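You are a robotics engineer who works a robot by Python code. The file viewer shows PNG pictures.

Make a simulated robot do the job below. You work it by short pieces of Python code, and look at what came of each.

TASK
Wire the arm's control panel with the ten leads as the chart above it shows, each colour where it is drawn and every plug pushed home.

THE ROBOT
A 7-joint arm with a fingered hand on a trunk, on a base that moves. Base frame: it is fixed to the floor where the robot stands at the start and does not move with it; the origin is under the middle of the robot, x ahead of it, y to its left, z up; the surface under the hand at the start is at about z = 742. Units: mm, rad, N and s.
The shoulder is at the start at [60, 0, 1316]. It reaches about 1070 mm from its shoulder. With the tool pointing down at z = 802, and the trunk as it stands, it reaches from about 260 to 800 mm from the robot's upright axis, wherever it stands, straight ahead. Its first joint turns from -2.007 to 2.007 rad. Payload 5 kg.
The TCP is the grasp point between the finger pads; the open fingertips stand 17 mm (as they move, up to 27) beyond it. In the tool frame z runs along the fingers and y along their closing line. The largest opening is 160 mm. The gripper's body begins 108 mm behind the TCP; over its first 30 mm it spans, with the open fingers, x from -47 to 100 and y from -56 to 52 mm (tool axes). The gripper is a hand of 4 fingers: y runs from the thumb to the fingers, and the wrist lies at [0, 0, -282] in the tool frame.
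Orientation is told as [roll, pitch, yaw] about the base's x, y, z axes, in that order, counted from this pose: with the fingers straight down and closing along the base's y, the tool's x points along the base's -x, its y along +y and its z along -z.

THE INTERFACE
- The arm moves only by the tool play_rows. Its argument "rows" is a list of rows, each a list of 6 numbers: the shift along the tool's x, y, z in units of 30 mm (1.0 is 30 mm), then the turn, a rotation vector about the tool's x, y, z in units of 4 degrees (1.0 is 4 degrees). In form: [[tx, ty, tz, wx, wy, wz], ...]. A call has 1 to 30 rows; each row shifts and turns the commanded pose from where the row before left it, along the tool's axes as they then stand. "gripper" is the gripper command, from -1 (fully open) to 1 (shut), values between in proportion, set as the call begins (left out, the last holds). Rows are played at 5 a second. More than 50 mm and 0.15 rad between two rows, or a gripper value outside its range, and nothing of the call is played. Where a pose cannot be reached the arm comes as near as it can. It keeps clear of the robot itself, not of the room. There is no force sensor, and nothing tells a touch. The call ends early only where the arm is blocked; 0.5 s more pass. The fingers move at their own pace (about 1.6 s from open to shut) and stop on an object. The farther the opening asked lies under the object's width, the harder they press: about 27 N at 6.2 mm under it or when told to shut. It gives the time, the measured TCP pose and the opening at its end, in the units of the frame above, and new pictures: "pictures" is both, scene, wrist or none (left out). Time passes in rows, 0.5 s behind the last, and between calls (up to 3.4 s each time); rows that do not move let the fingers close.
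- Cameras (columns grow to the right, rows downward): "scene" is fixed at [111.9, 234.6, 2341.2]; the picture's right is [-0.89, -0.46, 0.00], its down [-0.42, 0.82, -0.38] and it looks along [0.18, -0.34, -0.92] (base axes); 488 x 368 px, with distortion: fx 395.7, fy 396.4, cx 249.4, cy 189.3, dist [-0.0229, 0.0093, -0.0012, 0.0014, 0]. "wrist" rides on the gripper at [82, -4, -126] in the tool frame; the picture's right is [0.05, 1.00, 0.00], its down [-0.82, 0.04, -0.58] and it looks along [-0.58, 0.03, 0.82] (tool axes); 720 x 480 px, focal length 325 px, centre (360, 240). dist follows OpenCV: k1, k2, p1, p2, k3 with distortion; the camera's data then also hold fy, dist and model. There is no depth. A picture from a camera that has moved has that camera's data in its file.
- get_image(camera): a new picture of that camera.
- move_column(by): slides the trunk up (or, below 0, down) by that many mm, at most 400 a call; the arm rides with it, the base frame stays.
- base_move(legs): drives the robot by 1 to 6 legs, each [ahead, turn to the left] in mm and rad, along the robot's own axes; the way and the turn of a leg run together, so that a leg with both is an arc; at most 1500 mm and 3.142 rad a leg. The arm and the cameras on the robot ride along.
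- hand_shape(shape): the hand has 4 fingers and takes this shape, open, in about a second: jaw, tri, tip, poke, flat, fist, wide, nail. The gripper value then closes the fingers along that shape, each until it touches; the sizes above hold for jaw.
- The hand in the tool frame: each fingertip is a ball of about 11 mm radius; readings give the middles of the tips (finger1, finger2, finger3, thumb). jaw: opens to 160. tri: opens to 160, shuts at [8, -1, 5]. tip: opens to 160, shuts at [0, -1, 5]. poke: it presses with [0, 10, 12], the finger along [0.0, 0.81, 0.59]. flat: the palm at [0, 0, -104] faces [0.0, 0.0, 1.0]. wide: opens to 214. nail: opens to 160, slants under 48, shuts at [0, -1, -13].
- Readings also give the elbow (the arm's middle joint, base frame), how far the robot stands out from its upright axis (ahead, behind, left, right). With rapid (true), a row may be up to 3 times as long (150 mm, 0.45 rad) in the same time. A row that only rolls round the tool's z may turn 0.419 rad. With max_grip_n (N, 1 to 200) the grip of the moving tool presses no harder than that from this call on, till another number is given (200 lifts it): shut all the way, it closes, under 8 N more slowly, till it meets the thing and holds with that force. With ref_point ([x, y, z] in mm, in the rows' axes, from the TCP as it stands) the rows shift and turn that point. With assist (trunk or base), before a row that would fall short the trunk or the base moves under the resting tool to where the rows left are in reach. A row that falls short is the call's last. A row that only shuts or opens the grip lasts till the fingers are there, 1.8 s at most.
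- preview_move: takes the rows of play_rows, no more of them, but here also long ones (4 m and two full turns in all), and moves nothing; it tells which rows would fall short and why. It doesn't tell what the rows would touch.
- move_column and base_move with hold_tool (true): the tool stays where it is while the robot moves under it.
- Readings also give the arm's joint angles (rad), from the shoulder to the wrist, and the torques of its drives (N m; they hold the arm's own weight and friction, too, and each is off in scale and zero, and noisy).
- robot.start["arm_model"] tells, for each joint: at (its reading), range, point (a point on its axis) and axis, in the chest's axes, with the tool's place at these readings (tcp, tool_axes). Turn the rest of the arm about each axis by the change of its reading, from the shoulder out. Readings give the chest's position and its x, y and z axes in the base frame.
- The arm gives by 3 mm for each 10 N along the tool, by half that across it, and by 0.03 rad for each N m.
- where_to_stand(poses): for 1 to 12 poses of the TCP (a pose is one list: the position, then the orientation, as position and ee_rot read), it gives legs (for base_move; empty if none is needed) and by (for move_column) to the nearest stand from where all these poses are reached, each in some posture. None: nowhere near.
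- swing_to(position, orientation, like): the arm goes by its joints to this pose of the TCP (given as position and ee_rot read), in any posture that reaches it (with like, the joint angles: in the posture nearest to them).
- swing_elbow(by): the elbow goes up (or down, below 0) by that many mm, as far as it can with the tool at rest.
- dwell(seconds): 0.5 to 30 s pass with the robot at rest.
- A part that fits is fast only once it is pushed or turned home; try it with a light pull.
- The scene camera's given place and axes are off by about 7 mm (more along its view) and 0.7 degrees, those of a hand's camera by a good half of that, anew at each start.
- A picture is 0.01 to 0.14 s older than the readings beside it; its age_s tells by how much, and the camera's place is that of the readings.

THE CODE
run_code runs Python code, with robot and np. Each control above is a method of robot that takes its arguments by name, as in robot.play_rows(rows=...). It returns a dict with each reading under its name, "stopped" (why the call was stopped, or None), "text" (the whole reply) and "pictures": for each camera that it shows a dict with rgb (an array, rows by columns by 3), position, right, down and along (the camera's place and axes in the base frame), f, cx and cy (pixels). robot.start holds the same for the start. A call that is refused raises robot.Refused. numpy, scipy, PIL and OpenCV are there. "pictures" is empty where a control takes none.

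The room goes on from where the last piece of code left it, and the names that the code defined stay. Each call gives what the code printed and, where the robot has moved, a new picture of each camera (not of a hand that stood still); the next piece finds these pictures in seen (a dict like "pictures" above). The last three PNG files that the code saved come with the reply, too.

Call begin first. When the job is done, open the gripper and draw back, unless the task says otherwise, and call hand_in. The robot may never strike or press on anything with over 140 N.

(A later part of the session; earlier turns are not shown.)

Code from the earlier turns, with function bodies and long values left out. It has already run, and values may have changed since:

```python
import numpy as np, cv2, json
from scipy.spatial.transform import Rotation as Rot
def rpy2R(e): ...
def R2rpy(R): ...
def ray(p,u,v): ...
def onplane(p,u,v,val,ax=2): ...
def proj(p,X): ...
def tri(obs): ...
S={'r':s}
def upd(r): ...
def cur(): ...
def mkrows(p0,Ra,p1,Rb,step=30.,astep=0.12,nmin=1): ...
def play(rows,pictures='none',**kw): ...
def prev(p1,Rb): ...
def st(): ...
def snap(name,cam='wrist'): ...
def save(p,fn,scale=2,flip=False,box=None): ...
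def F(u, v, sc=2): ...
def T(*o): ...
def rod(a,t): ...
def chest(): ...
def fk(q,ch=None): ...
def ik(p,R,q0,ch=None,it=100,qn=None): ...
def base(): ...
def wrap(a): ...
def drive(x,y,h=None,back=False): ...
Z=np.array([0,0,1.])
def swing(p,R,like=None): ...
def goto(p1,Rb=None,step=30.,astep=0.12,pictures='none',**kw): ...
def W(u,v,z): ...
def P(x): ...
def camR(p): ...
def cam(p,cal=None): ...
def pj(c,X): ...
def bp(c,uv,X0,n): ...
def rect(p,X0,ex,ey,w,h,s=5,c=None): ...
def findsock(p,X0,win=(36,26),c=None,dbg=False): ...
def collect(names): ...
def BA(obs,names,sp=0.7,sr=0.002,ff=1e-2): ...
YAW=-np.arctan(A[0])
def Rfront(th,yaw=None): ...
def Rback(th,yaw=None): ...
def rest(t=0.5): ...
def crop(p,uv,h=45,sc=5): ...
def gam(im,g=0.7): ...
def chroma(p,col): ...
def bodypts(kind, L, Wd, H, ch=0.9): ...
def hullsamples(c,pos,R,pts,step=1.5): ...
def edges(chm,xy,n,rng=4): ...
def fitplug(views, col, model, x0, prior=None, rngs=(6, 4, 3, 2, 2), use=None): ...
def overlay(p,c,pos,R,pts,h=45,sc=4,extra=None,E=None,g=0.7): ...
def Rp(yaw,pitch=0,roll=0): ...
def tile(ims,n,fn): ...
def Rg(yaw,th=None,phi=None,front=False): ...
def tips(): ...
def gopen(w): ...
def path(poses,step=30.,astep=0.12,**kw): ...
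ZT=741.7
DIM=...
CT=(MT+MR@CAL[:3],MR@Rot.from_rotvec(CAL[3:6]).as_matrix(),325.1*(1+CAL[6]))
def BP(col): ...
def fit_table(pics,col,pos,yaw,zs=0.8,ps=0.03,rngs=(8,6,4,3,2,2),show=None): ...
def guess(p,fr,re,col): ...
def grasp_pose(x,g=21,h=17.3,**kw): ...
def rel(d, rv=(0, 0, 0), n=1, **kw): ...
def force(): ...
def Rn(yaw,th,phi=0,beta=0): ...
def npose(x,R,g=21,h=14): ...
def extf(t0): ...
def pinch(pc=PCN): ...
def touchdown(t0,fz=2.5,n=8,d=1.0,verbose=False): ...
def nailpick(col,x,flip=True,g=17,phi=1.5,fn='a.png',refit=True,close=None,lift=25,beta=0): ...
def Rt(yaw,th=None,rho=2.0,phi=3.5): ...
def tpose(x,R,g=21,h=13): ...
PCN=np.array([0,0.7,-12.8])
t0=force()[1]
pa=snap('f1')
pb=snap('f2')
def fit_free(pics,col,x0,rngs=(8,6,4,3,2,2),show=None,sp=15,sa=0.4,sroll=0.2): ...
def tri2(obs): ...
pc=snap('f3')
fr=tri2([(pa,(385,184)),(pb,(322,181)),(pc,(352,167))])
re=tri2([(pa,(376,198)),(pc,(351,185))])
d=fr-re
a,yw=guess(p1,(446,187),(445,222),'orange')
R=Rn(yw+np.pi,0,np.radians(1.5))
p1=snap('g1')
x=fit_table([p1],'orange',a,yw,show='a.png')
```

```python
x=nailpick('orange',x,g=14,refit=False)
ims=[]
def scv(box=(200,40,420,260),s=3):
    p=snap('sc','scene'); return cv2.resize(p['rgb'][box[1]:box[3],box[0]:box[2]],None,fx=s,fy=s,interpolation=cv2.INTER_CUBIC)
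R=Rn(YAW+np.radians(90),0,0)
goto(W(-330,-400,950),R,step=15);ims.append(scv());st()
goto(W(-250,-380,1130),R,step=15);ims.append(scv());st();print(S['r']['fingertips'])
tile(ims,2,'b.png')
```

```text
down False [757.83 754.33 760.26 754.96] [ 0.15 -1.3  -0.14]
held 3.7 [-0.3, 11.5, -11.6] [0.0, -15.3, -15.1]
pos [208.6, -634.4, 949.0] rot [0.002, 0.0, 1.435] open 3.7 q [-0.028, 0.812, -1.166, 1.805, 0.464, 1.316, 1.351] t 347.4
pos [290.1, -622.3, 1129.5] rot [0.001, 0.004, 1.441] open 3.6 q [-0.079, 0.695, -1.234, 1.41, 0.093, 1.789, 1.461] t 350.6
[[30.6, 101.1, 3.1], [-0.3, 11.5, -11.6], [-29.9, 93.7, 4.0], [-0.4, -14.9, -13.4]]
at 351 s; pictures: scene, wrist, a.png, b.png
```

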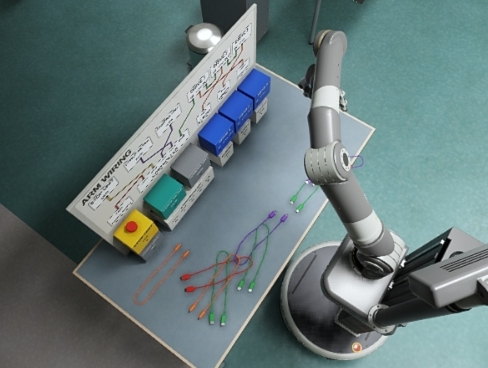

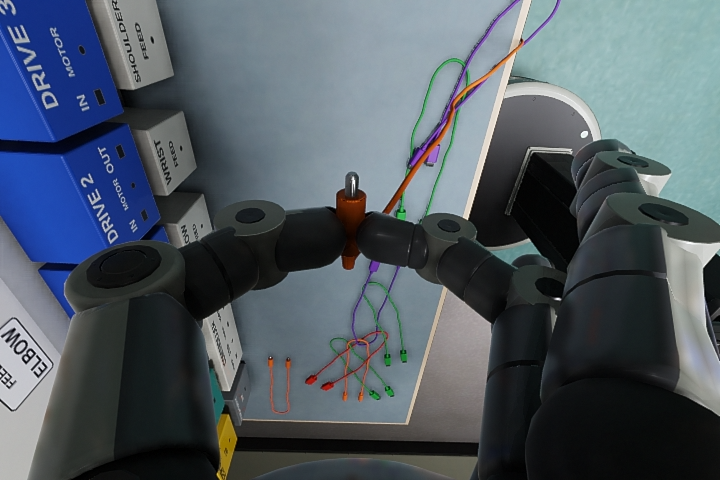

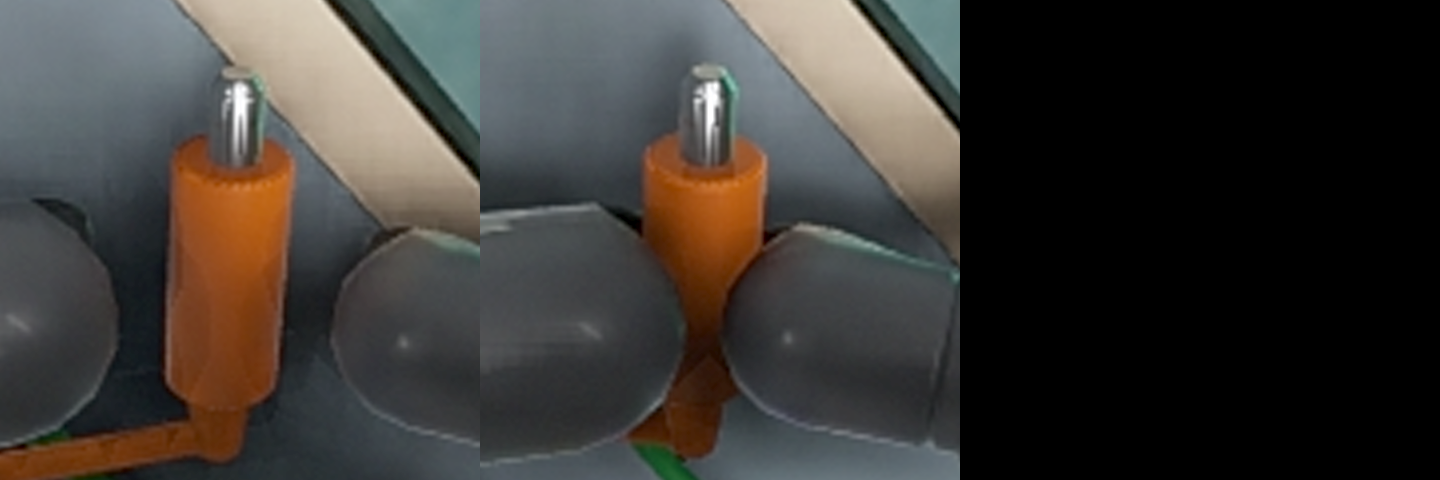

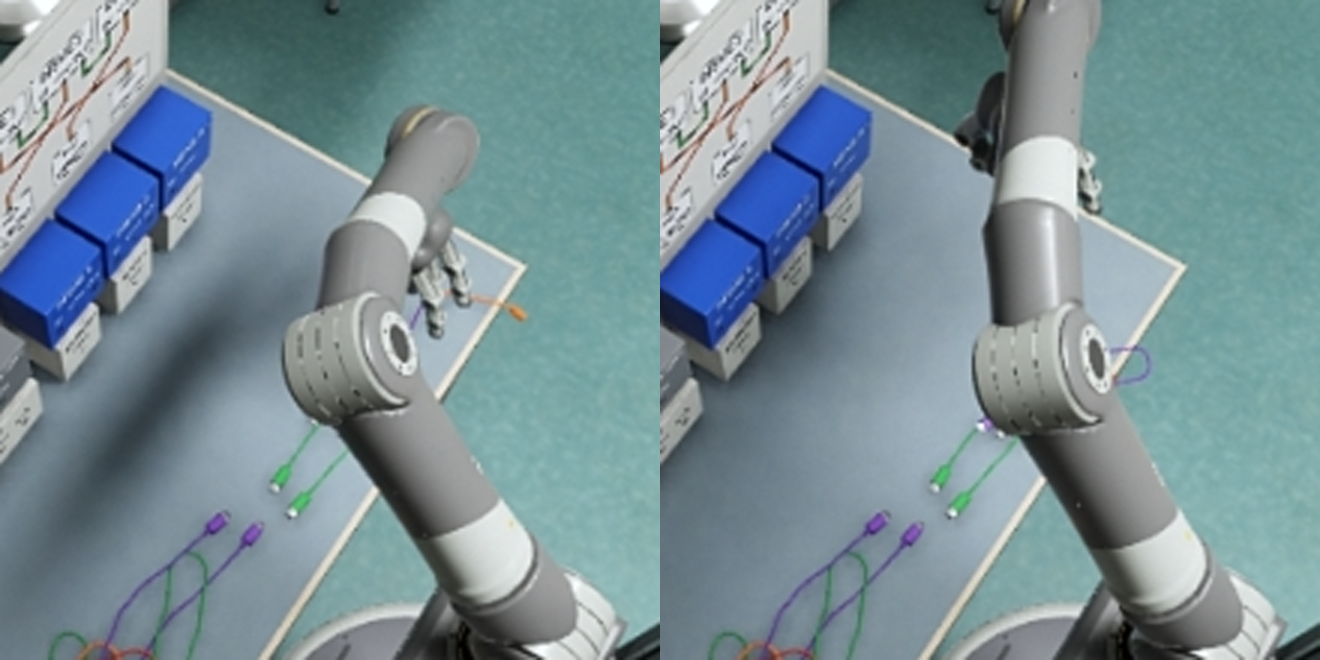

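```python
ims=[]
def wv(box=(340,0,620,240),s=2.5):
    p=snap('wv'); return cv2.resize(p['rgb'][box[1]:box[3],box[0]:box[2]],None,fx=s,fy=s,interpolation=cv2.INTER_CUBIC)
ims.append(wv())
goto(W(-215,-400,1160),R,step=8);ims.append(wv())
goto(W(-180,-420,1190),R,step=8);ims.append(wv())
goto(W(-170,-420,1230),R,step=8);ims.append(wv());st()
tile(ims,2,'a.png')
```

```text
pos [364.7, -675.3, 1229.6] rot [0.0, -0.001, 1.439] open 3.2 q [0.384, 0.887, -1.031, 0.545, -0.173, 2.464, 1.318] t 356.3
at 356 s; pictures: scene, wrist, a.png
```

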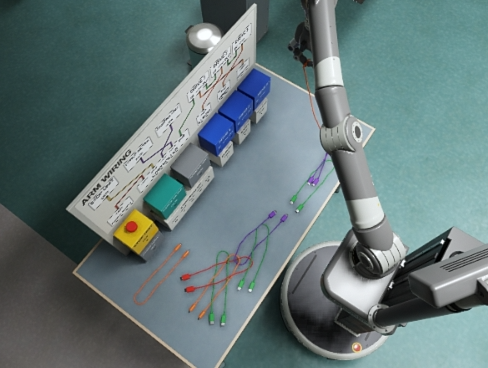

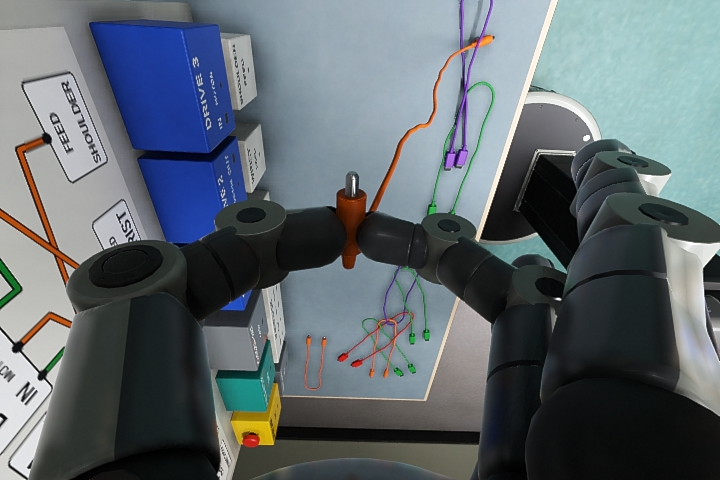

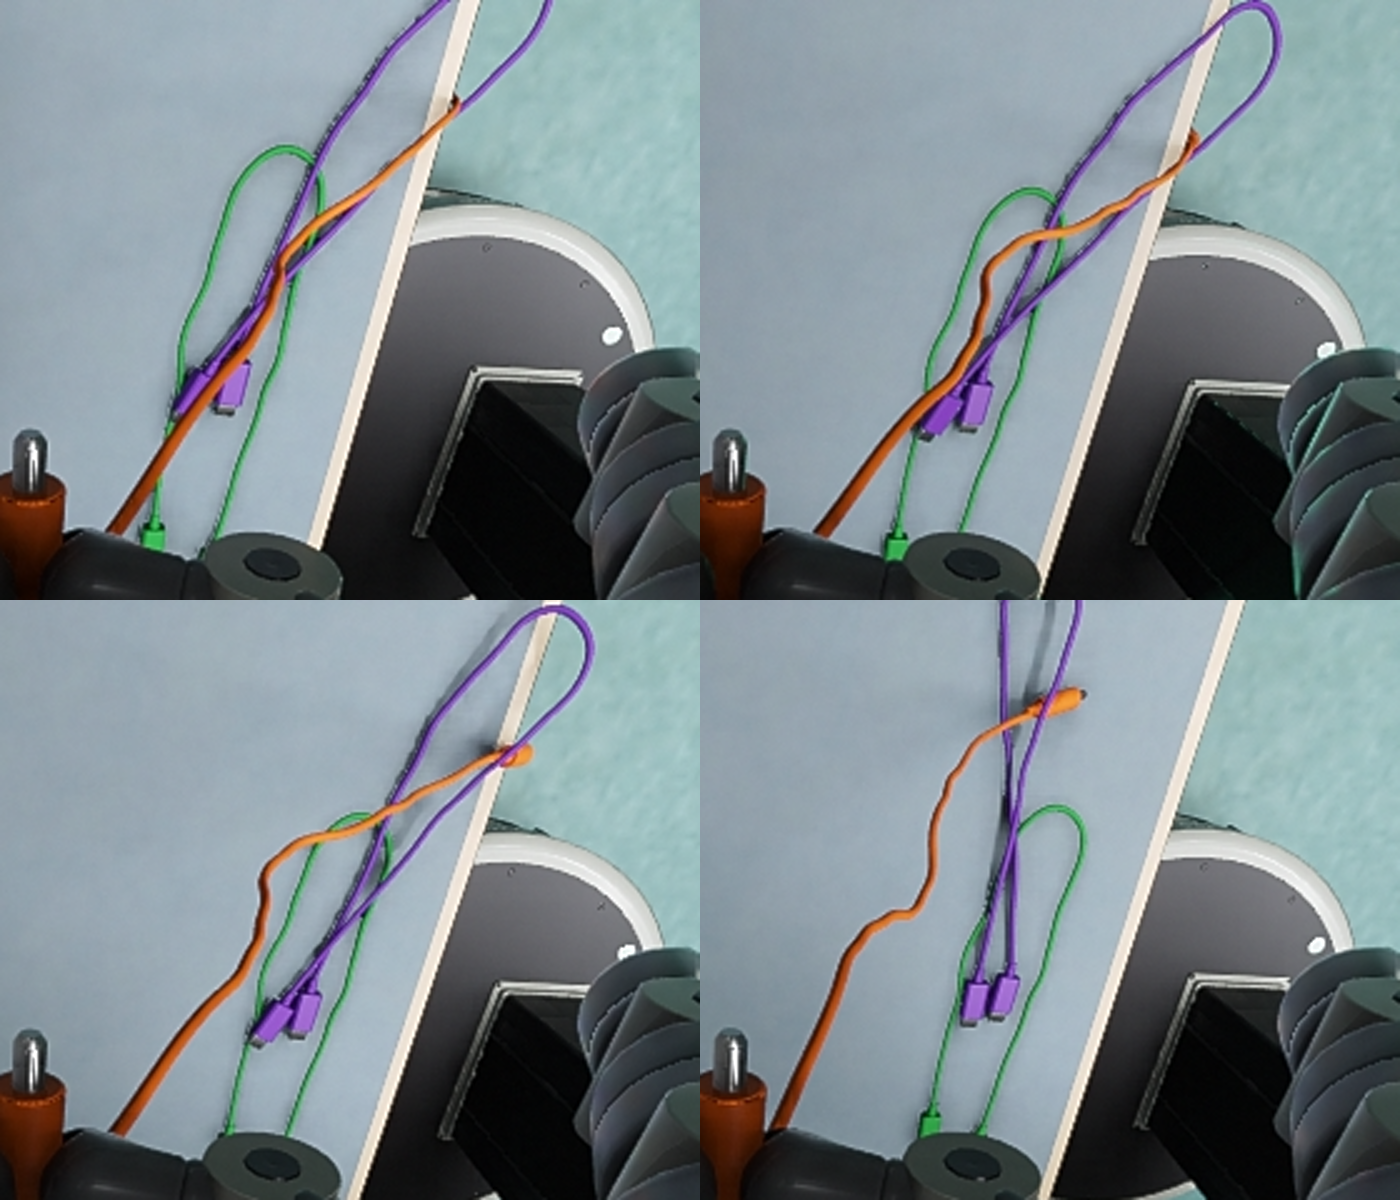

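```python
ims=[]
for i in range(3):
    r=upd(robot.move_column(by=40));ims.append(wv((280,0,560,240)));st()
tile(ims,2,'a.png')
```

```text
pos [365.4, -675.5, 1268.6] rot [0.0, -0.001, 1.439] open 3.2 q [0.379, 0.892, -1.058, 0.55, -0.155, 2.468, 1.309] t 359.2
pos [365.2, -675.8, 1307.7] rot [0.0, -0.001, 1.439] open 3.2 q [0.382, 0.892, -1.054, 0.543, -0.162, 2.475, 1.306] t 360.4
pos [365.3, -676.4, 1348.8] rot [0.0, -0.001, 1.439] open 3.2 q [0.379, 0.892, -1.058, 0.548, -0.155, 2.47, 1.307] t 361.7
at 362 s; pictures: scene, wrist, a.png
```

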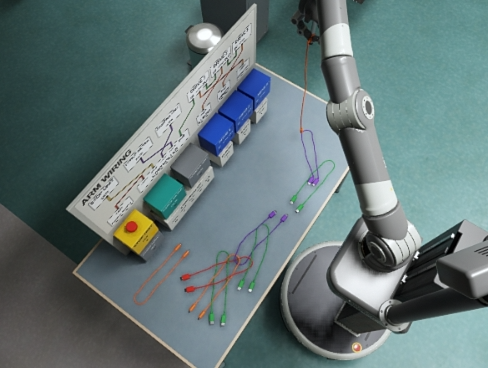

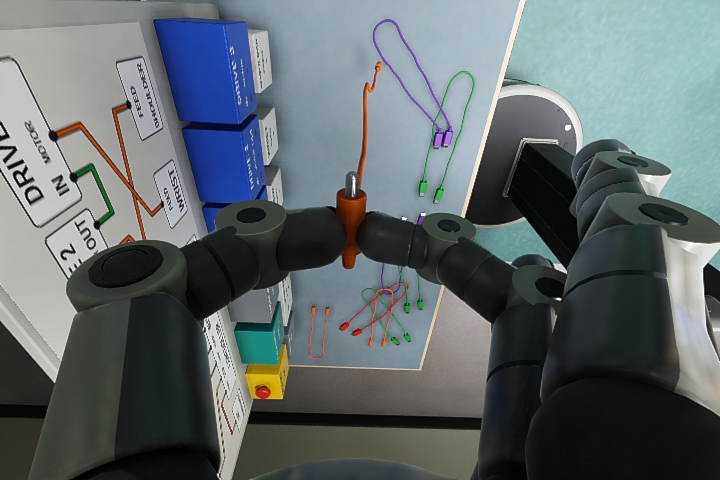

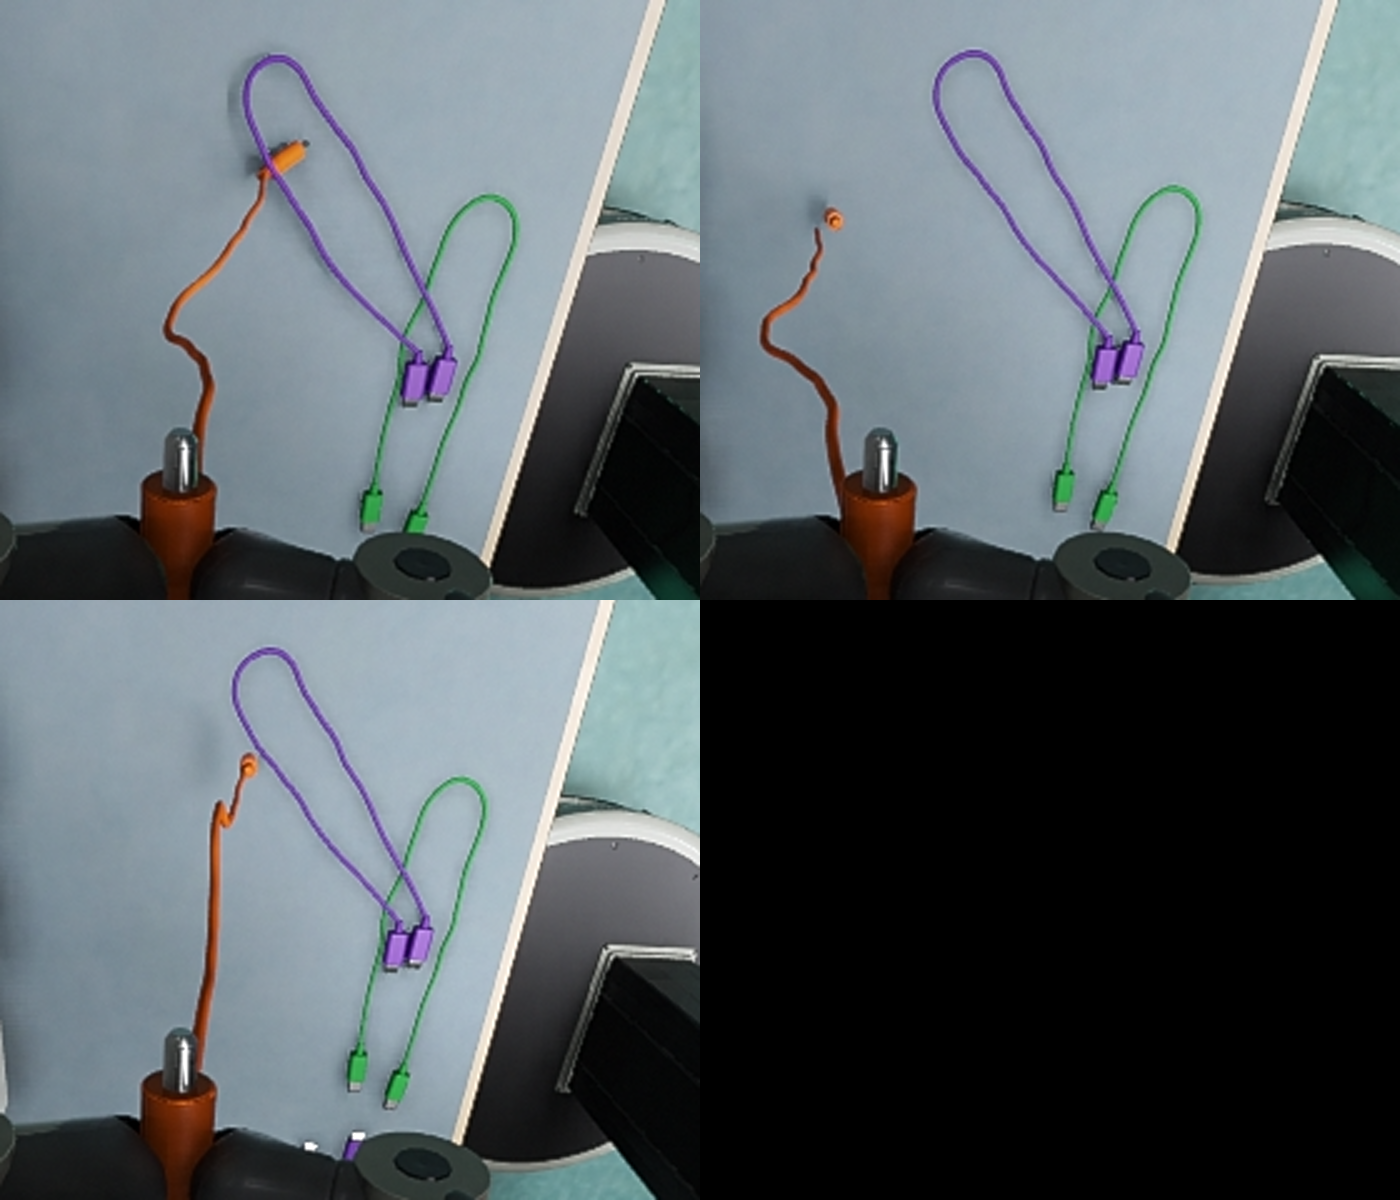

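```python
R=Rn(YAW+np.pi/2,0,np.radians(1.5))
goto(W(-170,-500,1290),R,step=12);st()
upd(robot.move_column(by=-100))
path([(W(-230,-520,1120),R),(W(-330,-500,960),R),(W(-440,-470,800),R),(W(-448,-520,772),R),(W(-452,-610,765),R)],step=15);st()
t0=force()[1]
goto(W(-453,-615,ZT+15.5)-R@PCN,R,step=6);touchdown(t0,n=3,verbose=True)
play([[0]*6]*3,gripper=gopen(24));rel([0,0,70],n=4);rest()
p1=snap('g1'); x=fit_table([p1],'orange',W(-453,-630,0),YAW-np.pi/2,rngs=(12,8,6,4,3,2),show='a.png');st()
```

```text
!! short 38.4 0.014 None ['out of reach, approached as far as the arm can: row 6 (row 6: the arm is stretched; short by 4.0 mm and 0.0 rad)']
pos [358.1, -722.7, 1311.7] rot [0.013, 0.003, 1.44] open 3.4 q [0.604, 1.038, -0.939, 0.227, -0.215, 2.585, 1.292] t 366.7
Traceback (most recent call last):
  File "code53", line 3, in <module>
    goto(W(-170,-500,1290),R,step=12);st()
    ~~~~^^^^^^^^^^^^^^^^^^^^^^^^^^^^^
  File "code15", line 8, in goto
    print('!! short',round(e,1),round(a,3),r['stopped'], [l for l in r['text'].split('\n') if 'short' in l or 'block' in l]); st(); raise RuntimeError('short')
                                                                                                                                    ^^^^^^^^^^^^^^^^^^^^^^^^^^^
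RuntimeError: short
at 367 s; pictures: scene, wrist
```

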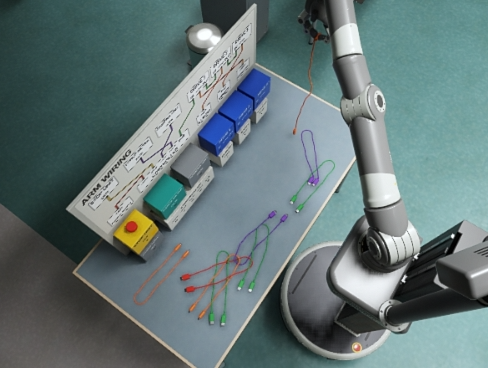

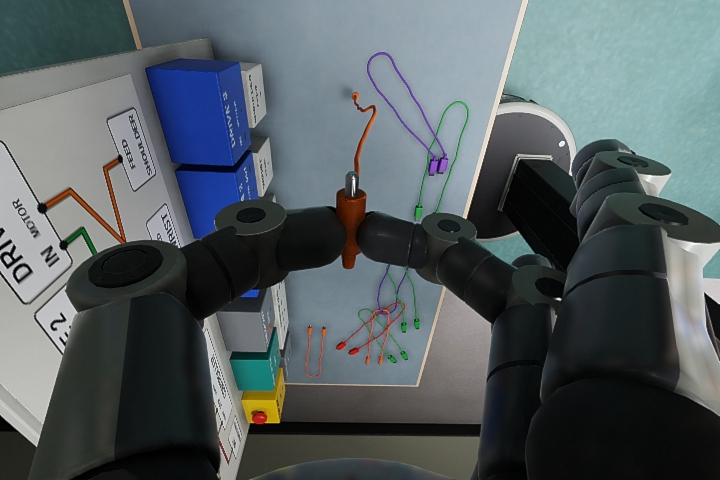

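```python
upd(robot.move_column(by=-80))
path([(W(-230,-480,1120),R),(W(-330,-480,960),R),(W(-440,-470,800),R),(W(-448,-520,772),R),(W(-452,-610,765),R)],step=15);st()
t0=force()[1]
goto(W(-453,-615,ZT+15.5)-R@PCN,R,step=6);touchdown(t0,n=3,verbose=True)
play([[0]*6]*3,gripper=gopen(24));rel([0,0,70],n=4);rest()
p1=snap('g1'); x=fit_table([p1],'orange',W(-453,-630,0),YAW-np.pi/2,rngs=(12,8,6,4,3,2),show='a.png');st()
```

```text
pos [59.2, -826.7, 765.6] rot [0.027, 0.0, 1.442] open 2.6 q [0.682, 1.265, -0.813, 1.354, 0.674, 1.115, 1.133] t 381.2
[744.49 756.71 743.27 757.79] [0.79 0.92 0.94]
[742.39 754.61 741.17 755.69] [-0.05  2.54  1.04]
[742.25 754.4  740.91 755.49] [ 0.56 -0.12  1.31]
plug orange P [-454.33 -628.64  747.72] yaw -111.9 pitch,roll [-0.1   0.01] n 30 med 0.38
pos [59.1, -830.8, 810.0] rot [0.031, 0.0, 1.439] open 24.5 q [0.674, 1.199, -0.845, 1.358, 0.602, 1.187, 1.133] t 387.2
at 387 s; pictures: scene, wrist, a.png
```

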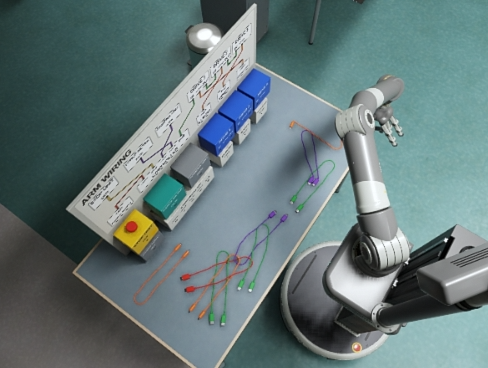

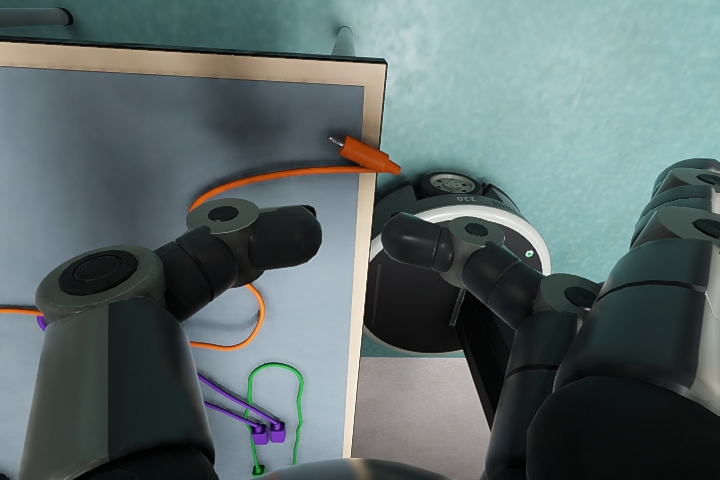

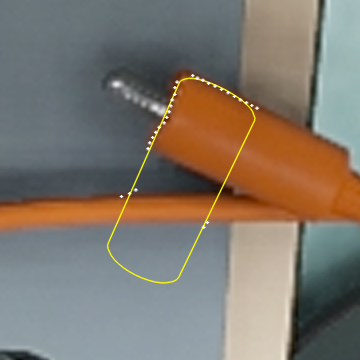

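```python
goto(W(-260,-520,860),Rn(YAW+np.pi/2,0));rest();p1=snap('g1');st();save(p1,'a.png',2)
def intr(th,phi,beta,idle=(112,-5),g=22):
    R=Rn(0,np.radians(th),np.radians(phi),np.radians(beta)); gp=np.array([0,.7,-4.])
    pts={'tip3':([-30,idle[0],idle[1]],11),'h3a':([-33,idle[0]-10,-30],11),'h3b':([-33,80,-60],13),'base3':([-35,40,-110],13),'body':([-47,0,-112],0),'bodyT':([-47,-30,-112],0),'th2':([-8,-72,-40],14),'th1':([-5,-47,-18],12),'wrist':([0,0,-170],50)}
    return {k:round(float((R@(np.array(p)-gp))[0]+r-g),1) for k,(p,r) in pts.items()}
print(intr(16,3,9));print(intr(16,3,9,(95,4)));print(intr(18,3,12,(95,4)))
```

```text
pos [263.2, -763.1, 861.2] rot [-0.003, 0.002, 1.438] open 24.5 q [0.375, 1.159, -0.878, 1.283, 0.545, 1.302, 1.443] t 389.7
{'tip3': -1.8, 'h3a': -3.8, 'h3b': -6.0, 'base3': -10.4, 'body': -5.7, 'bodyT': -0.6, 'th2': 2.5, 'th1': -0.8, 'wrist': -15.7}
{'tip3': 3.5, 'h3a': -0.9, 'h3b': -6.0, 'base3': -10.4, 'body': -5.7, 'bodyT': -0.6, 'th2': 2.5, 'th1': -0.8, 'wrist': -15.7}
{'tip3': -1.8, 'h3a': -6.7, 'h3b': -12.3, 'base3': -16.1, 'body': -9.5, 'bodyT': -2.8, 'th2': 5.2, 'th1': 1.2, 'wrist': -20.1}
at 390 s; pictures: scene, wrist, a.png
```

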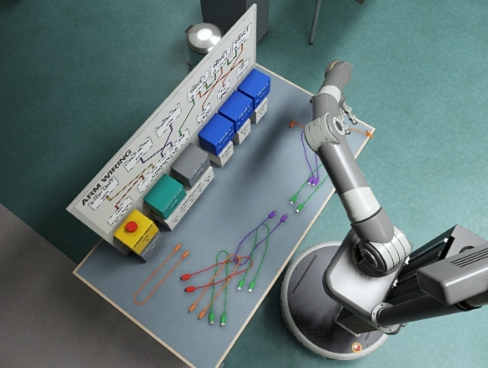

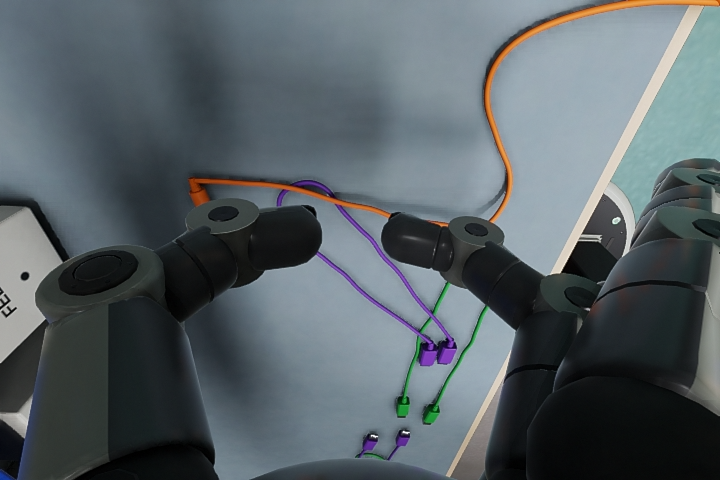

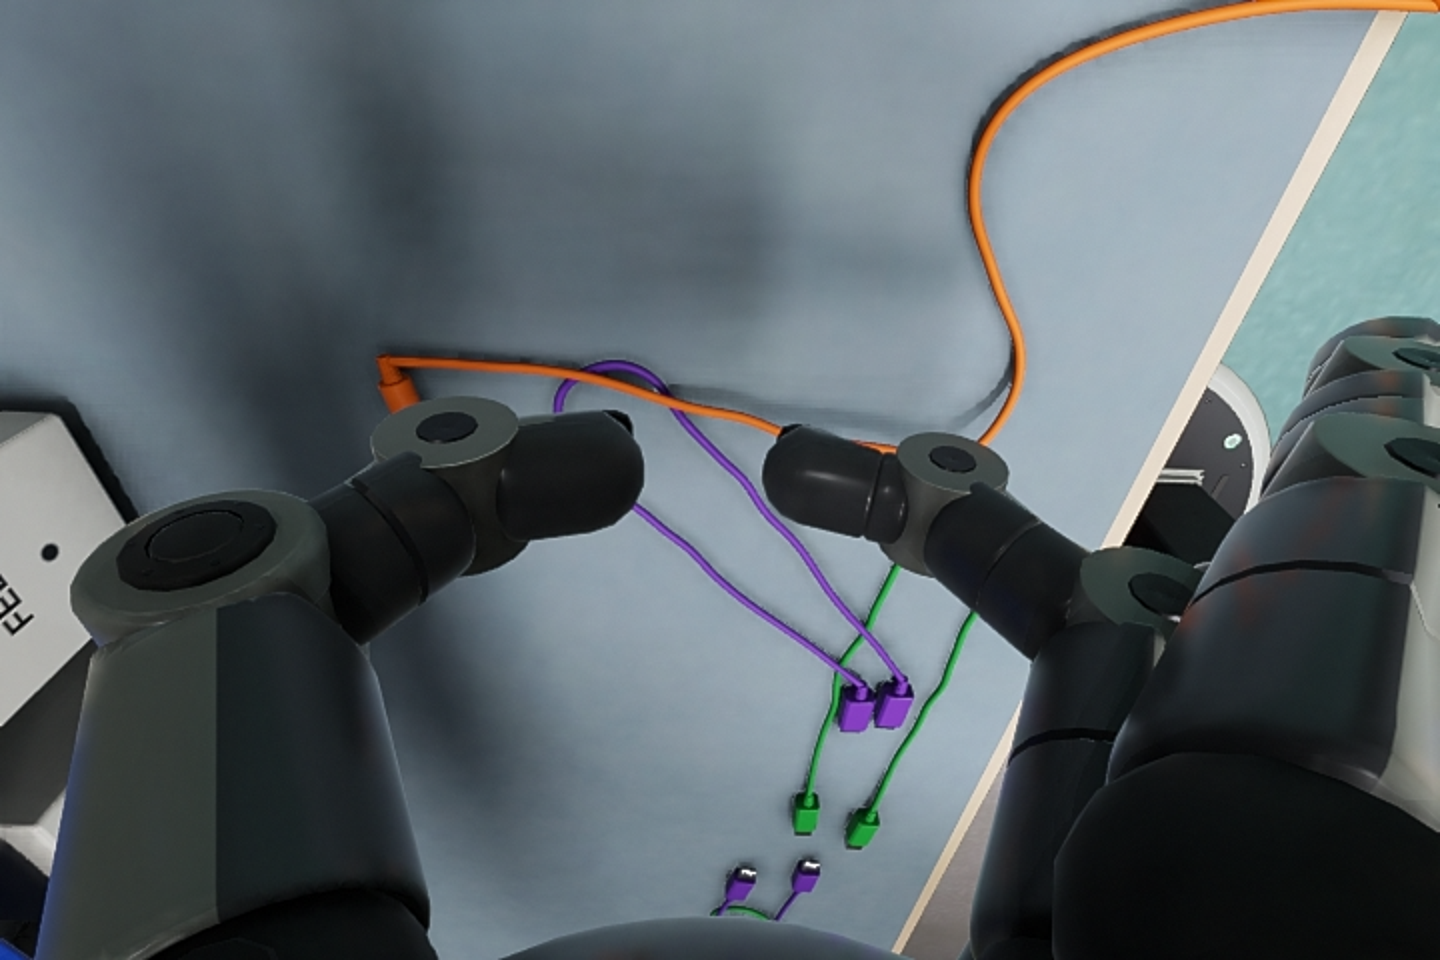

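```python
NT,NP,NB=np.radians([18,3.5,8])
def Rd(yaw): return Rn(yaw,NT,NP,NB)
a,yw=guess(p1,(203,205),(197,190),'orange');print(P(a),np.degrees(yw-YAW))
x=np.array([*a,yw,0,0]);R=Rd(YAW+np.pi/2)
goto(npose(x,R,14)+Z*70,R);rest();p1=snap('g1');st();save(p1,'a.png',2)
```

```text
[-137.39 -458.36  747.7 ] 97.23173496004159
!! short 21.6 0.056 None ['out of reach, approached as far as the arm can: row 5 (row 5: the arm is stretched; short by 22.0 mm and 0.052 rad)']
pos [372.2, -731.1, 820.6] rot [0.056, -0.266, 1.554] open 24.5 q [0.651, 1.583, -0.913, 0.267, 0.365, 2.019, 1.487] t 391.6
Traceback (most recent call last):
  File "code56", line 6, in <module>
    goto(npose(x,R,14)+Z*70,R);rest();p1=snap('g1');st();save(p1,'a.png',2)
    ~~~~^^^^^^^^^^^^^^^^^^^^^^
  File "code15", line 8, in goto
    print('!! short',round(e,1),round(a,3),r['stopped'], [l for l in r['text'].split('\n') if 'short' in l or 'block' in l]); st(); raise RuntimeError('short')
                                                                                                                                    ^^^^^^^^^^^^^^^^^^^^^^^^^^^
RuntimeError: short
at 392 s; pictures: scene, wrist
```

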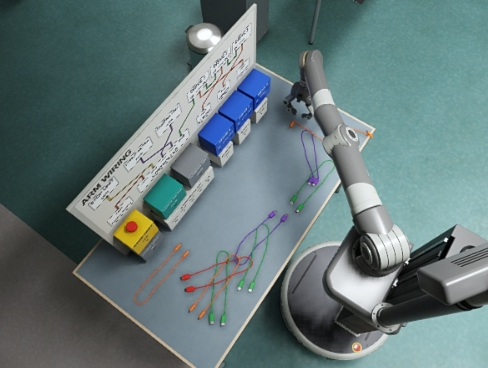

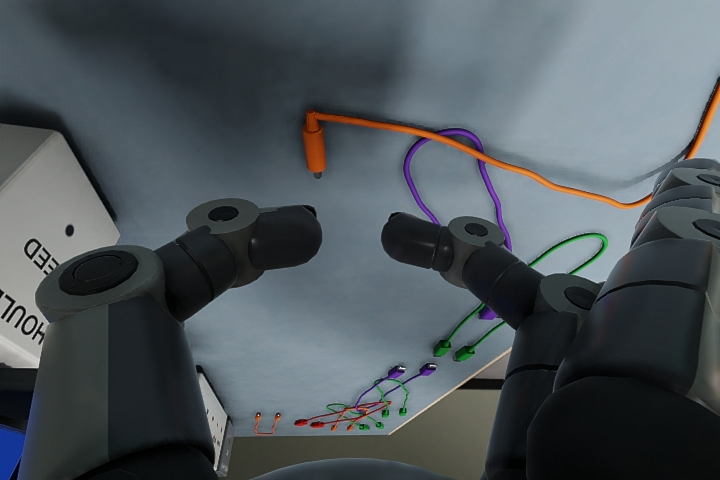

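```python
def drive(x,y,h=None,back=False,hold=False):
    b=base(); d=np.array([x,y])-b[:2]; L=np.linalg.norm(d); a=np.arctan2(d[1],d[0])
    if back: a+=np.pi; L=-L
    legs=[[0,float(wrap(a-b[2]))]]
    n=int(np.ceil(abs(L)/1400))
    legs+=[[float(L/n),0]]*n
    if h is not None: legs.append([0,float(wrap(h-a))])
    r=upd(robot.base_move(legs=legs,**({'hold_tool':True} if hold else {}))); b=base()
    print('base',P([b[0],b[1],0])[:2],round(np.degrees(wrap(b[2]-YAW)),1),r['stopped'],[l for l in r['text'].split('\n') if 'short' in l or 'bump' in l])
    return r
def stand(u,v,h=0,**kw):
    w_=W(u,v,0); return drive(w_[0],w_[1],YAW+np.radians(h),**kw)
goto(W(-230,-380,950),Rn(YAW+np.pi/2,0));st()
stand(-700,-300,hold=True);st()
```

```text
pos [310.4, -628.7, 948.8] rot [-0.006, -0.001, 1.447] open 24.5 q [0.033, 0.881, -0.946, 1.606, 0.445, 1.267, 1.587] t 393.7
base [-710.86 -237.31] -76.4 None ['cut short: leg 2']
pos [309.6, -628.7, 949.4] rot [0.002, 0.003, 1.443] open 24.5 q [-1.791, 0.52, -0.763, 2.037, 0.265, 0.908, 2.292] t 409.5
at 410 s; pictures: scene, wrist
```

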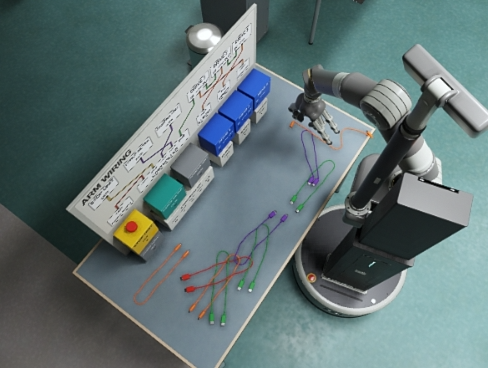

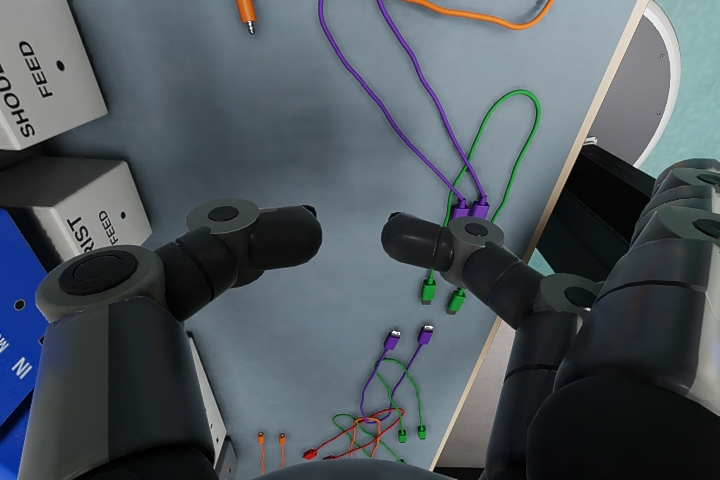

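```python
def turn(h,hold=True):
    r=upd(robot.base_move(legs=[[0,float(wrap(YAW+np.radians(h)-base()[2]))]],hold_tool=hold)); b=base()
    print('base',P([b[0],b[1],0])[:2],round(np.degrees(wrap(b[2]-YAW)),1),r['stopped'],[l for l in r['text'].split('\n') if 'short' in l or 'bump' in l])
turn(0);st()
R=Rd(x[3])
goto(npose(x,R,14)+Z*60,R);rest();p1=snap('g1');st()
x=fit_table([p1],'orange',x[:3],x[3],rngs=(14,10,6,4,3,2),show='a.png')
```

```text
base [-709.68 -237.05] 0.3 None []
pos [308.4, -630.7, 950.6] rot [0.006, 0.003, 1.442] open 24.5 q [-0.567, 0.614, -1.075, 2.126, 0.471, 0.988, 1.915] t 420.9
pos [390.6, -728.4, 802.5] rot [0.062, -0.31, 1.703] open 24.5 q [0.096, 1.112, -0.641, 1.442, 0.431, 1.382, 1.457] t 423.4
plug orange P [-140.55 -441.15  745.04] yaw 99.5 pitch,roll [ 3.73 -0.02] n 75 med 0.14
at 423 s; pictures: scene, wrist, a.png
```

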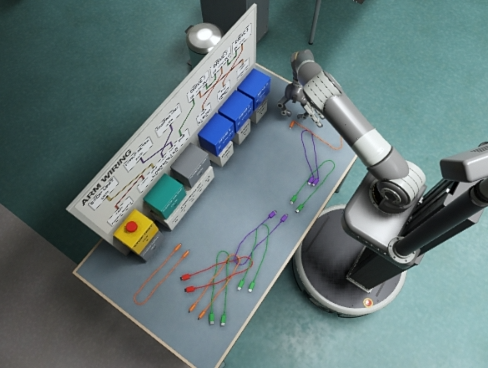

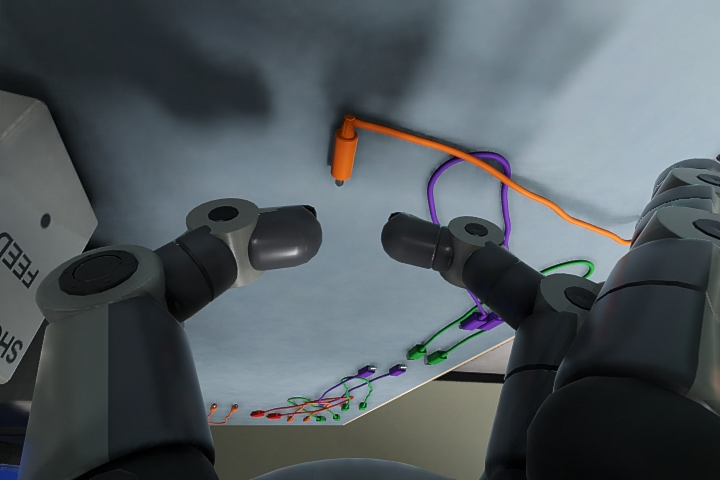

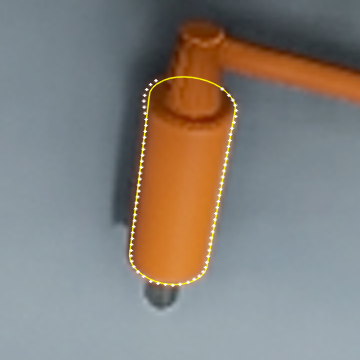

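```python
def fit_table(pics,col,pos,yaw,zs=0.15,ps=0.01,rngs=(8,6,4,3,2,2),show=None):
    d=DIM[col]; z0=ZT+d[3]/2; x0=np.array([pos[0],pos[1],z0,yaw,0,0,0])
    model=lambda x:(x[:3],Rp(x[3],x[4],x[5]),bodypts(d[0],d[1]+x[6],d[2]+x[6],d[3]+x[6]))
    views=[(p,cam(p)) for p in pics]
    use=lambda X,xy:~((X[:,0]<-27)&(np.abs(X[:,1])<4))&~((X[:,0]>-1)&(np.abs(X[:,1])<DIM[col][2]/2-1.5)&(col=='green'))
    x,inf=fitplug(views,col,model,x0,lambda x:np.r_[(x[2]-z0)/zs*3,x[4]/ps*3,x[5]/ps*3,(x[:2]-x0[:2])/20,x[6]/.3],rngs,use)
    print('plug',col,'P',P(x[:3]),'yaw',round(np.degrees(wrap(x[3]-YAW)),1),'pitch,roll',np.degrees(x[4:6]),'bias',round(x[6],2),'n',inf['n'],'med',round(inf['med'],2))
    if show: tile([overlay(p,c,*model(x),E=d[5]) for (p,c),d in zip(views,inf['D'])],len(views),show)
    return x[:6]
def fit_hand(p,col,pos,Rm,sp=(3,3,3),sa=(0.05,0.2,0.2),rngs=(6,4,3,2,2),bias=0.,sb=0.1):
    # pose of the plug in the tool frame; errors are given in the plug's own axes
    d=DIM[col]; pos=np.array(pos,float); sa=np.array(sa,float)
    if d[0]=='cyl': sa[0]=1e-3
    model=lambda x:(pos+Rm@x[:3],Rm@Rot.from_rotvec(x[3:6]).as_matrix(),bodypts(d[0],d[1]+x[6],d[2]+x[6],d[3]+x[6]))
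    ft=np.array(S['r']['fingertips'])[[1,3]]+[0,1.5,0]; fq=pj(CT,ft); fr=np.array([12.,14.5])/np.linalg.norm(ft-CT[0],axis=1)*325+2
    def use(X,xy):
        ok=~((X[:,0]<-27)&(np.abs(X[:,1])<4.5))&~((X[:,0]>-1)&(np.abs(X[:,1])<d[2]/2-1.5)&(col=='green'))
        for q,r in zip(fq,fr): ok&=np.linalg.norm(xy-q,axis=1)>r
        return ok
    x,inf=fitplug([(p,CT)],col,model,[0,0,0,0,0,0,bias],lambda x:np.r_[x[:3]/sp,x[3:6]/sa,(x[6]-bias)/sb]*2,rngs,use)
    po,Ro,pts=model(x)
    print('in hand: shift',x[:3],'turn(roll,pitch down,yaw)',np.degrees(x[3:6]),'n',inf['n'],'med',round(inf['med'],2),'sd',inf['sd'][:3],np.degrees(inf['sd'][3:6]))
    tip=bodypts('cyl',d[4],5.5,5.5) if d[0]=='cyl' else bodypts('box',d[4],12,8 if col=='green' else 5)
    return po,Ro,overlay(p,CT,po,Ro,pts,h=50,sc=5,extra=[po+(tip+[d[4],0,0])@Ro.T],E=inf['D'][0][5])
x=fit_table([p1],'orange',x[:3],x[3]);R=Rd(x[3]);G=22
goto(npose(x,R,G)+Z*20,R);rest();p2=snap('g2');x=fit_table([p2],'orange',x[:3],x[3]);R=Rd(x[3]);pg=npose(x,R,G,15)
goto(pg+Z*4,R);t0=force()[1];goto(pg+Z*1,R,step=2);print(touchdown(t0,n=5,fz=2,verbose=True))
p3=snap('g3');tp,tR=cur()
hp,hR=tR.T@(x[:3]-tp),tR.T@Rp(x[3]); hp,hR,im0=fit_hand(p3,'orange',hp,hR)
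r=play([[0]*6],gripper=1,max_grip_n=3);print(r['opening'],r['fingertips'])
_,_,im1=fit_hand(snap('g4'),'orange',hp,hR)
r=rel([0,0,30],n=5);rest(1);print(r['opening'],r['fingertips'])
hp2,hR2,im2=fit_hand(snap('g5'),'orange',hp,hR)
tile([i[::-1,::-1] for i in (im0,im1,im2)],3,'a.png')
```

```text
plug orange P [-139.78 -443.79  747.7 ] yaw 99.8 pitch,roll [ 0.04 -0.  ] bias -0.28 n 74 med 0.15
plug orange P [-139.61 -446.09  747.7 ] yaw 100.1 pitch,roll [0.04 0.  ] bias -0.17 n 78 med 0.18
[755.17 756.73 774.71 756.83] [ 2.65 -0.79 -3.8 ]
[755.25 756.91 774.79 757.06] [ 2.58 -0.87 -3.08]
[755.05 756.71 774.59 756.86] [ 1.59  0.34 -0.93]
[754.75 756.41 774.29 756.56] [1.52 0.69 0.17]
[754.15 756.14 773.58 757.72] [3.77 0.52 1.47]
False
in hand: shift [-0.54 -1.1   1.14] turn(roll,pitch down,yaw) [0.   0.9  0.06] n 74 med 0.12 sd [0.75 0.14 0.48] [0.03 0.85 0.33]
6.7 [[29.5, 121.1, -11.2], [-0.4, 12.1, -11.7], [-30.3, 119.1, -10.7], [-0.7, -18.6, -15.6]]
in hand: shift [ 0.42 -2.47 -0.1 ] turn(roll,pitch down,yaw) [-0.   -2.72 -0.77] n 23 med 0.23 sd [1.38 0.32 0.91] [0.03 6.76 1.36]
5.1 [[30.0, 117.0, -8.5], [-0.4, 12.1, -11.7], [-29.9, 109.9, -5.2], [0.1, -18.4, -14.0]]
in hand: shift [-0.25 -2.04 -0.74] turn(roll,pitch down,yaw) [0.   0.24 6.33] n 22 med 0.12 sd [1.4  0.29 0.86] [0.03 1.65 0.44]
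at 433 s; pictures: scene, wrist, a.png
```

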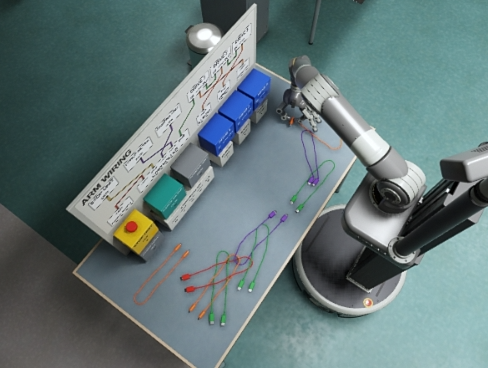

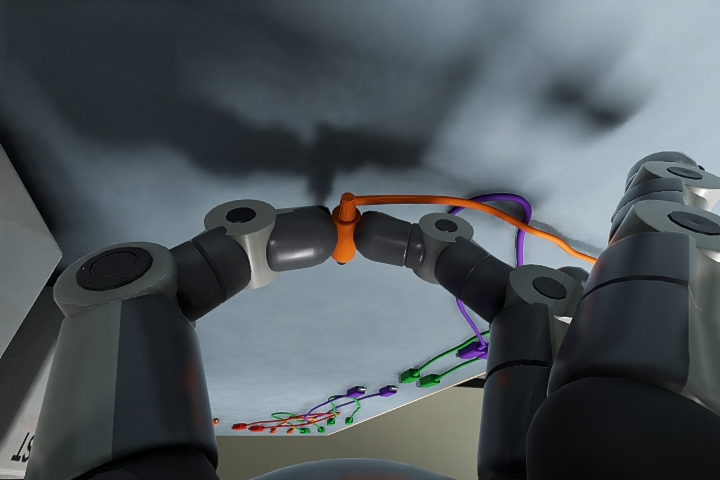

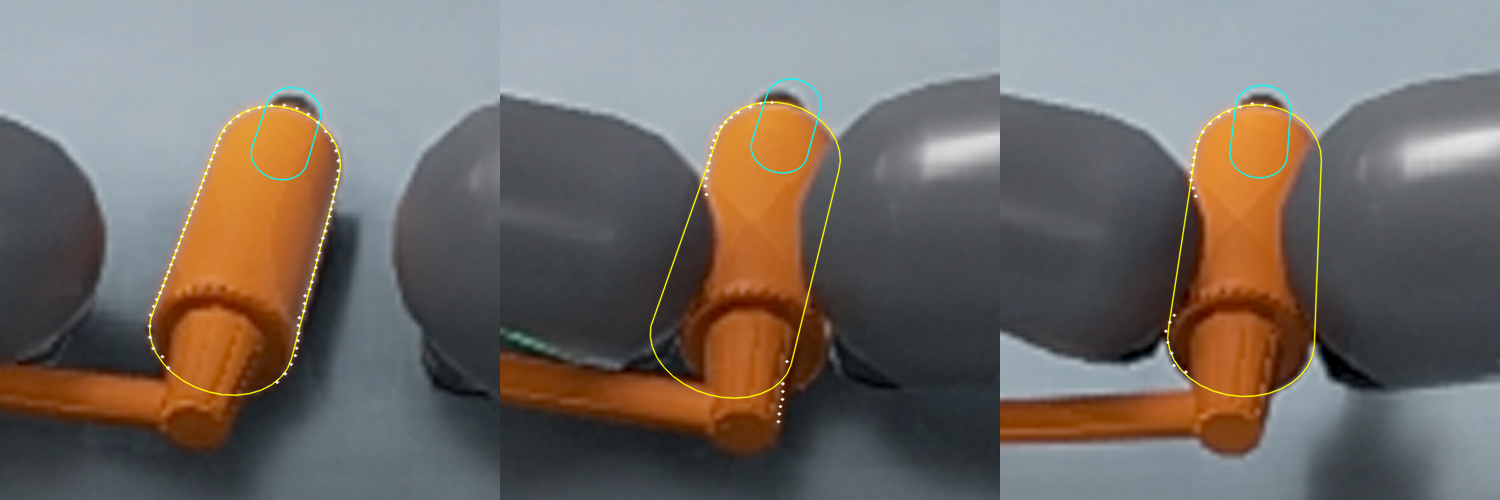

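```python
goto(pg+Z*2,R,step=8); play([[0]*6]*2,gripper=gopen(24),max_grip_n=200); rel([0,0,50],n=3)
upd(robot.hand_shape(shape='tip'));play([[0]*6],gripper=gopen(22))
def Ro(yaw,th=33,phi=3.5,beta=4,rho=0): 
    return Rot.from_euler('z',yaw+np.radians(beta)).as_matrix()@Rot.from_euler('x',np.radians(rho)).as_matrix()@Rn(0,np.radians(th),np.radians(phi))
R=Ro(x[3],rho=-2); goto(tpose(x,R,20,17)+Z*50,R);rest();p1=snap('g1');st()
x=fit_table([p1],'orange',x[:3],x[3],rngs=(14,10,6,4,3,2),show='a.png')
```

```text
pos [393.5, -727.5, 811.8] rot [0.02, -0.571, 1.705] open 23.8 q [0.291, 1.197, -0.525, 1.222, 0.293, 1.724, 1.326] t 441.9
plug orange P [-138.68 -445.49  747.7 ] yaw 107.6 pitch,roll [0.04 0.  ] bias -0.16 n 69 med 0.16
at 442 s; pictures: scene, wrist, a.png
```

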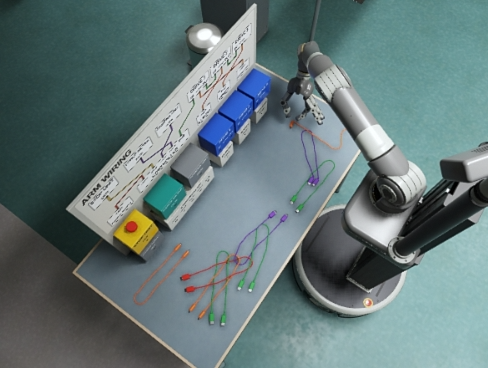

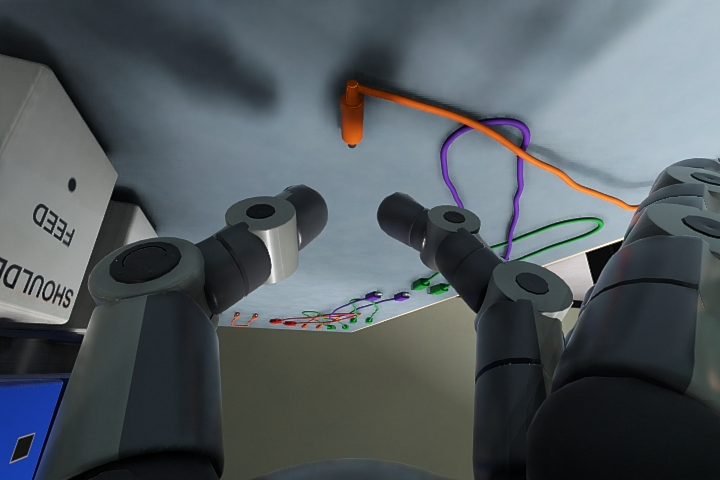

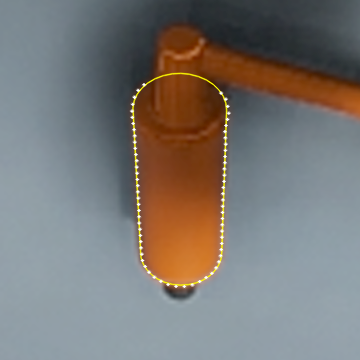

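```python
R=Ro(x[3],rho=-3);pg=tpose(x,R,21,16.3)
goto(pg+Z*12,R);rest();x=fit_table([snap('g2')],'orange',x[:3],x[3]);R=Ro(x[3],rho=-3);pg=tpose(x,R,21,16.3)
goto(pg+Z*4,R);rel([0,0,-1]);t0=force()[1];print(touchdown(t0,n=7,fz=2,verbose=True))
p3=snap('g3');tp,tR=cur()
hp,hR=tR.T@(x[:3]-tp),tR.T@Rp(x[3]); hp,hR,im0=fit_hand(p3,'orange',hp,hR)
r=play([[0]*6],gripper=1,max_grip_n=2.5);print(r['opening'],r['fingertips'],tips()[:,2])
_,_,im1=fit_hand(snap('g4'),'orange',hp,hR)
r=rel([0,0,20],n=5);rest(1);print(r['opening'],r['fingertips'])
im2=gam(crop(snap('g5'),(350,200),50,5))
tile([i[::-1,::-1] for i in (im0,im1,im2)],3,'a.png')
```

```text
plug orange P [-140.08 -445.4   747.7 ] yaw 107.7 pitch,roll [0.03 0.  ] bias -0.17 n 59 med 0.2
[761.94 761.58 795.29 762.7 ] [0. 0. 0.]
[759.94 759.58 793.29 760.7 ] [-0.56  0.07  0.32]
[758.44 758.08 791.79 759.2 ] [-0.44  0.25  0.13]
[758.64 758.28 791.99 759.4 ] [ 1.06 -0.91 -1.9 ]
[758.74 758.38 792.09 759.5 ] [-0.17  0.31 -0.12]
[757.74 757.38 791.09 758.5 ] [ 0.76 -0.33  0.17]
[757.24 757.12 790.08 758.93] [-0.24  0.12  2.3 ]
True
in hand: shift [-1.24 -1.22  1.44] turn(roll,pitch down,yaw) [-0.   -1.63 -1.3 ] n 56 med 0.13 sd [1.34 0.15 0.6 ] [0.03 1.44 0.58]
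3.7 [[29.1, 116.3, -8.3], [-0.3, 13.5, 5.8], [-30.6, 119.2, -9.7], [0.1, -13.2, 4.2]] [752.67 757.39 786.1  758.7 ]
in hand: shift [-1.17 -0.05  0.16] turn(roll,pitch down,yaw) [0.   0.83 2.03] n 7 med 0.15 sd [2.05 1.37 1.37] [0.03 4.01 2.89]
2.6 [[29.8, 113.3, -6.5], [-0.3, 11.7, 5.3], [-29.4, 112.5, -6.5], [0.2, -9.4, 2.7]]
at 451 s; pictures: scene, wrist, a.png
```

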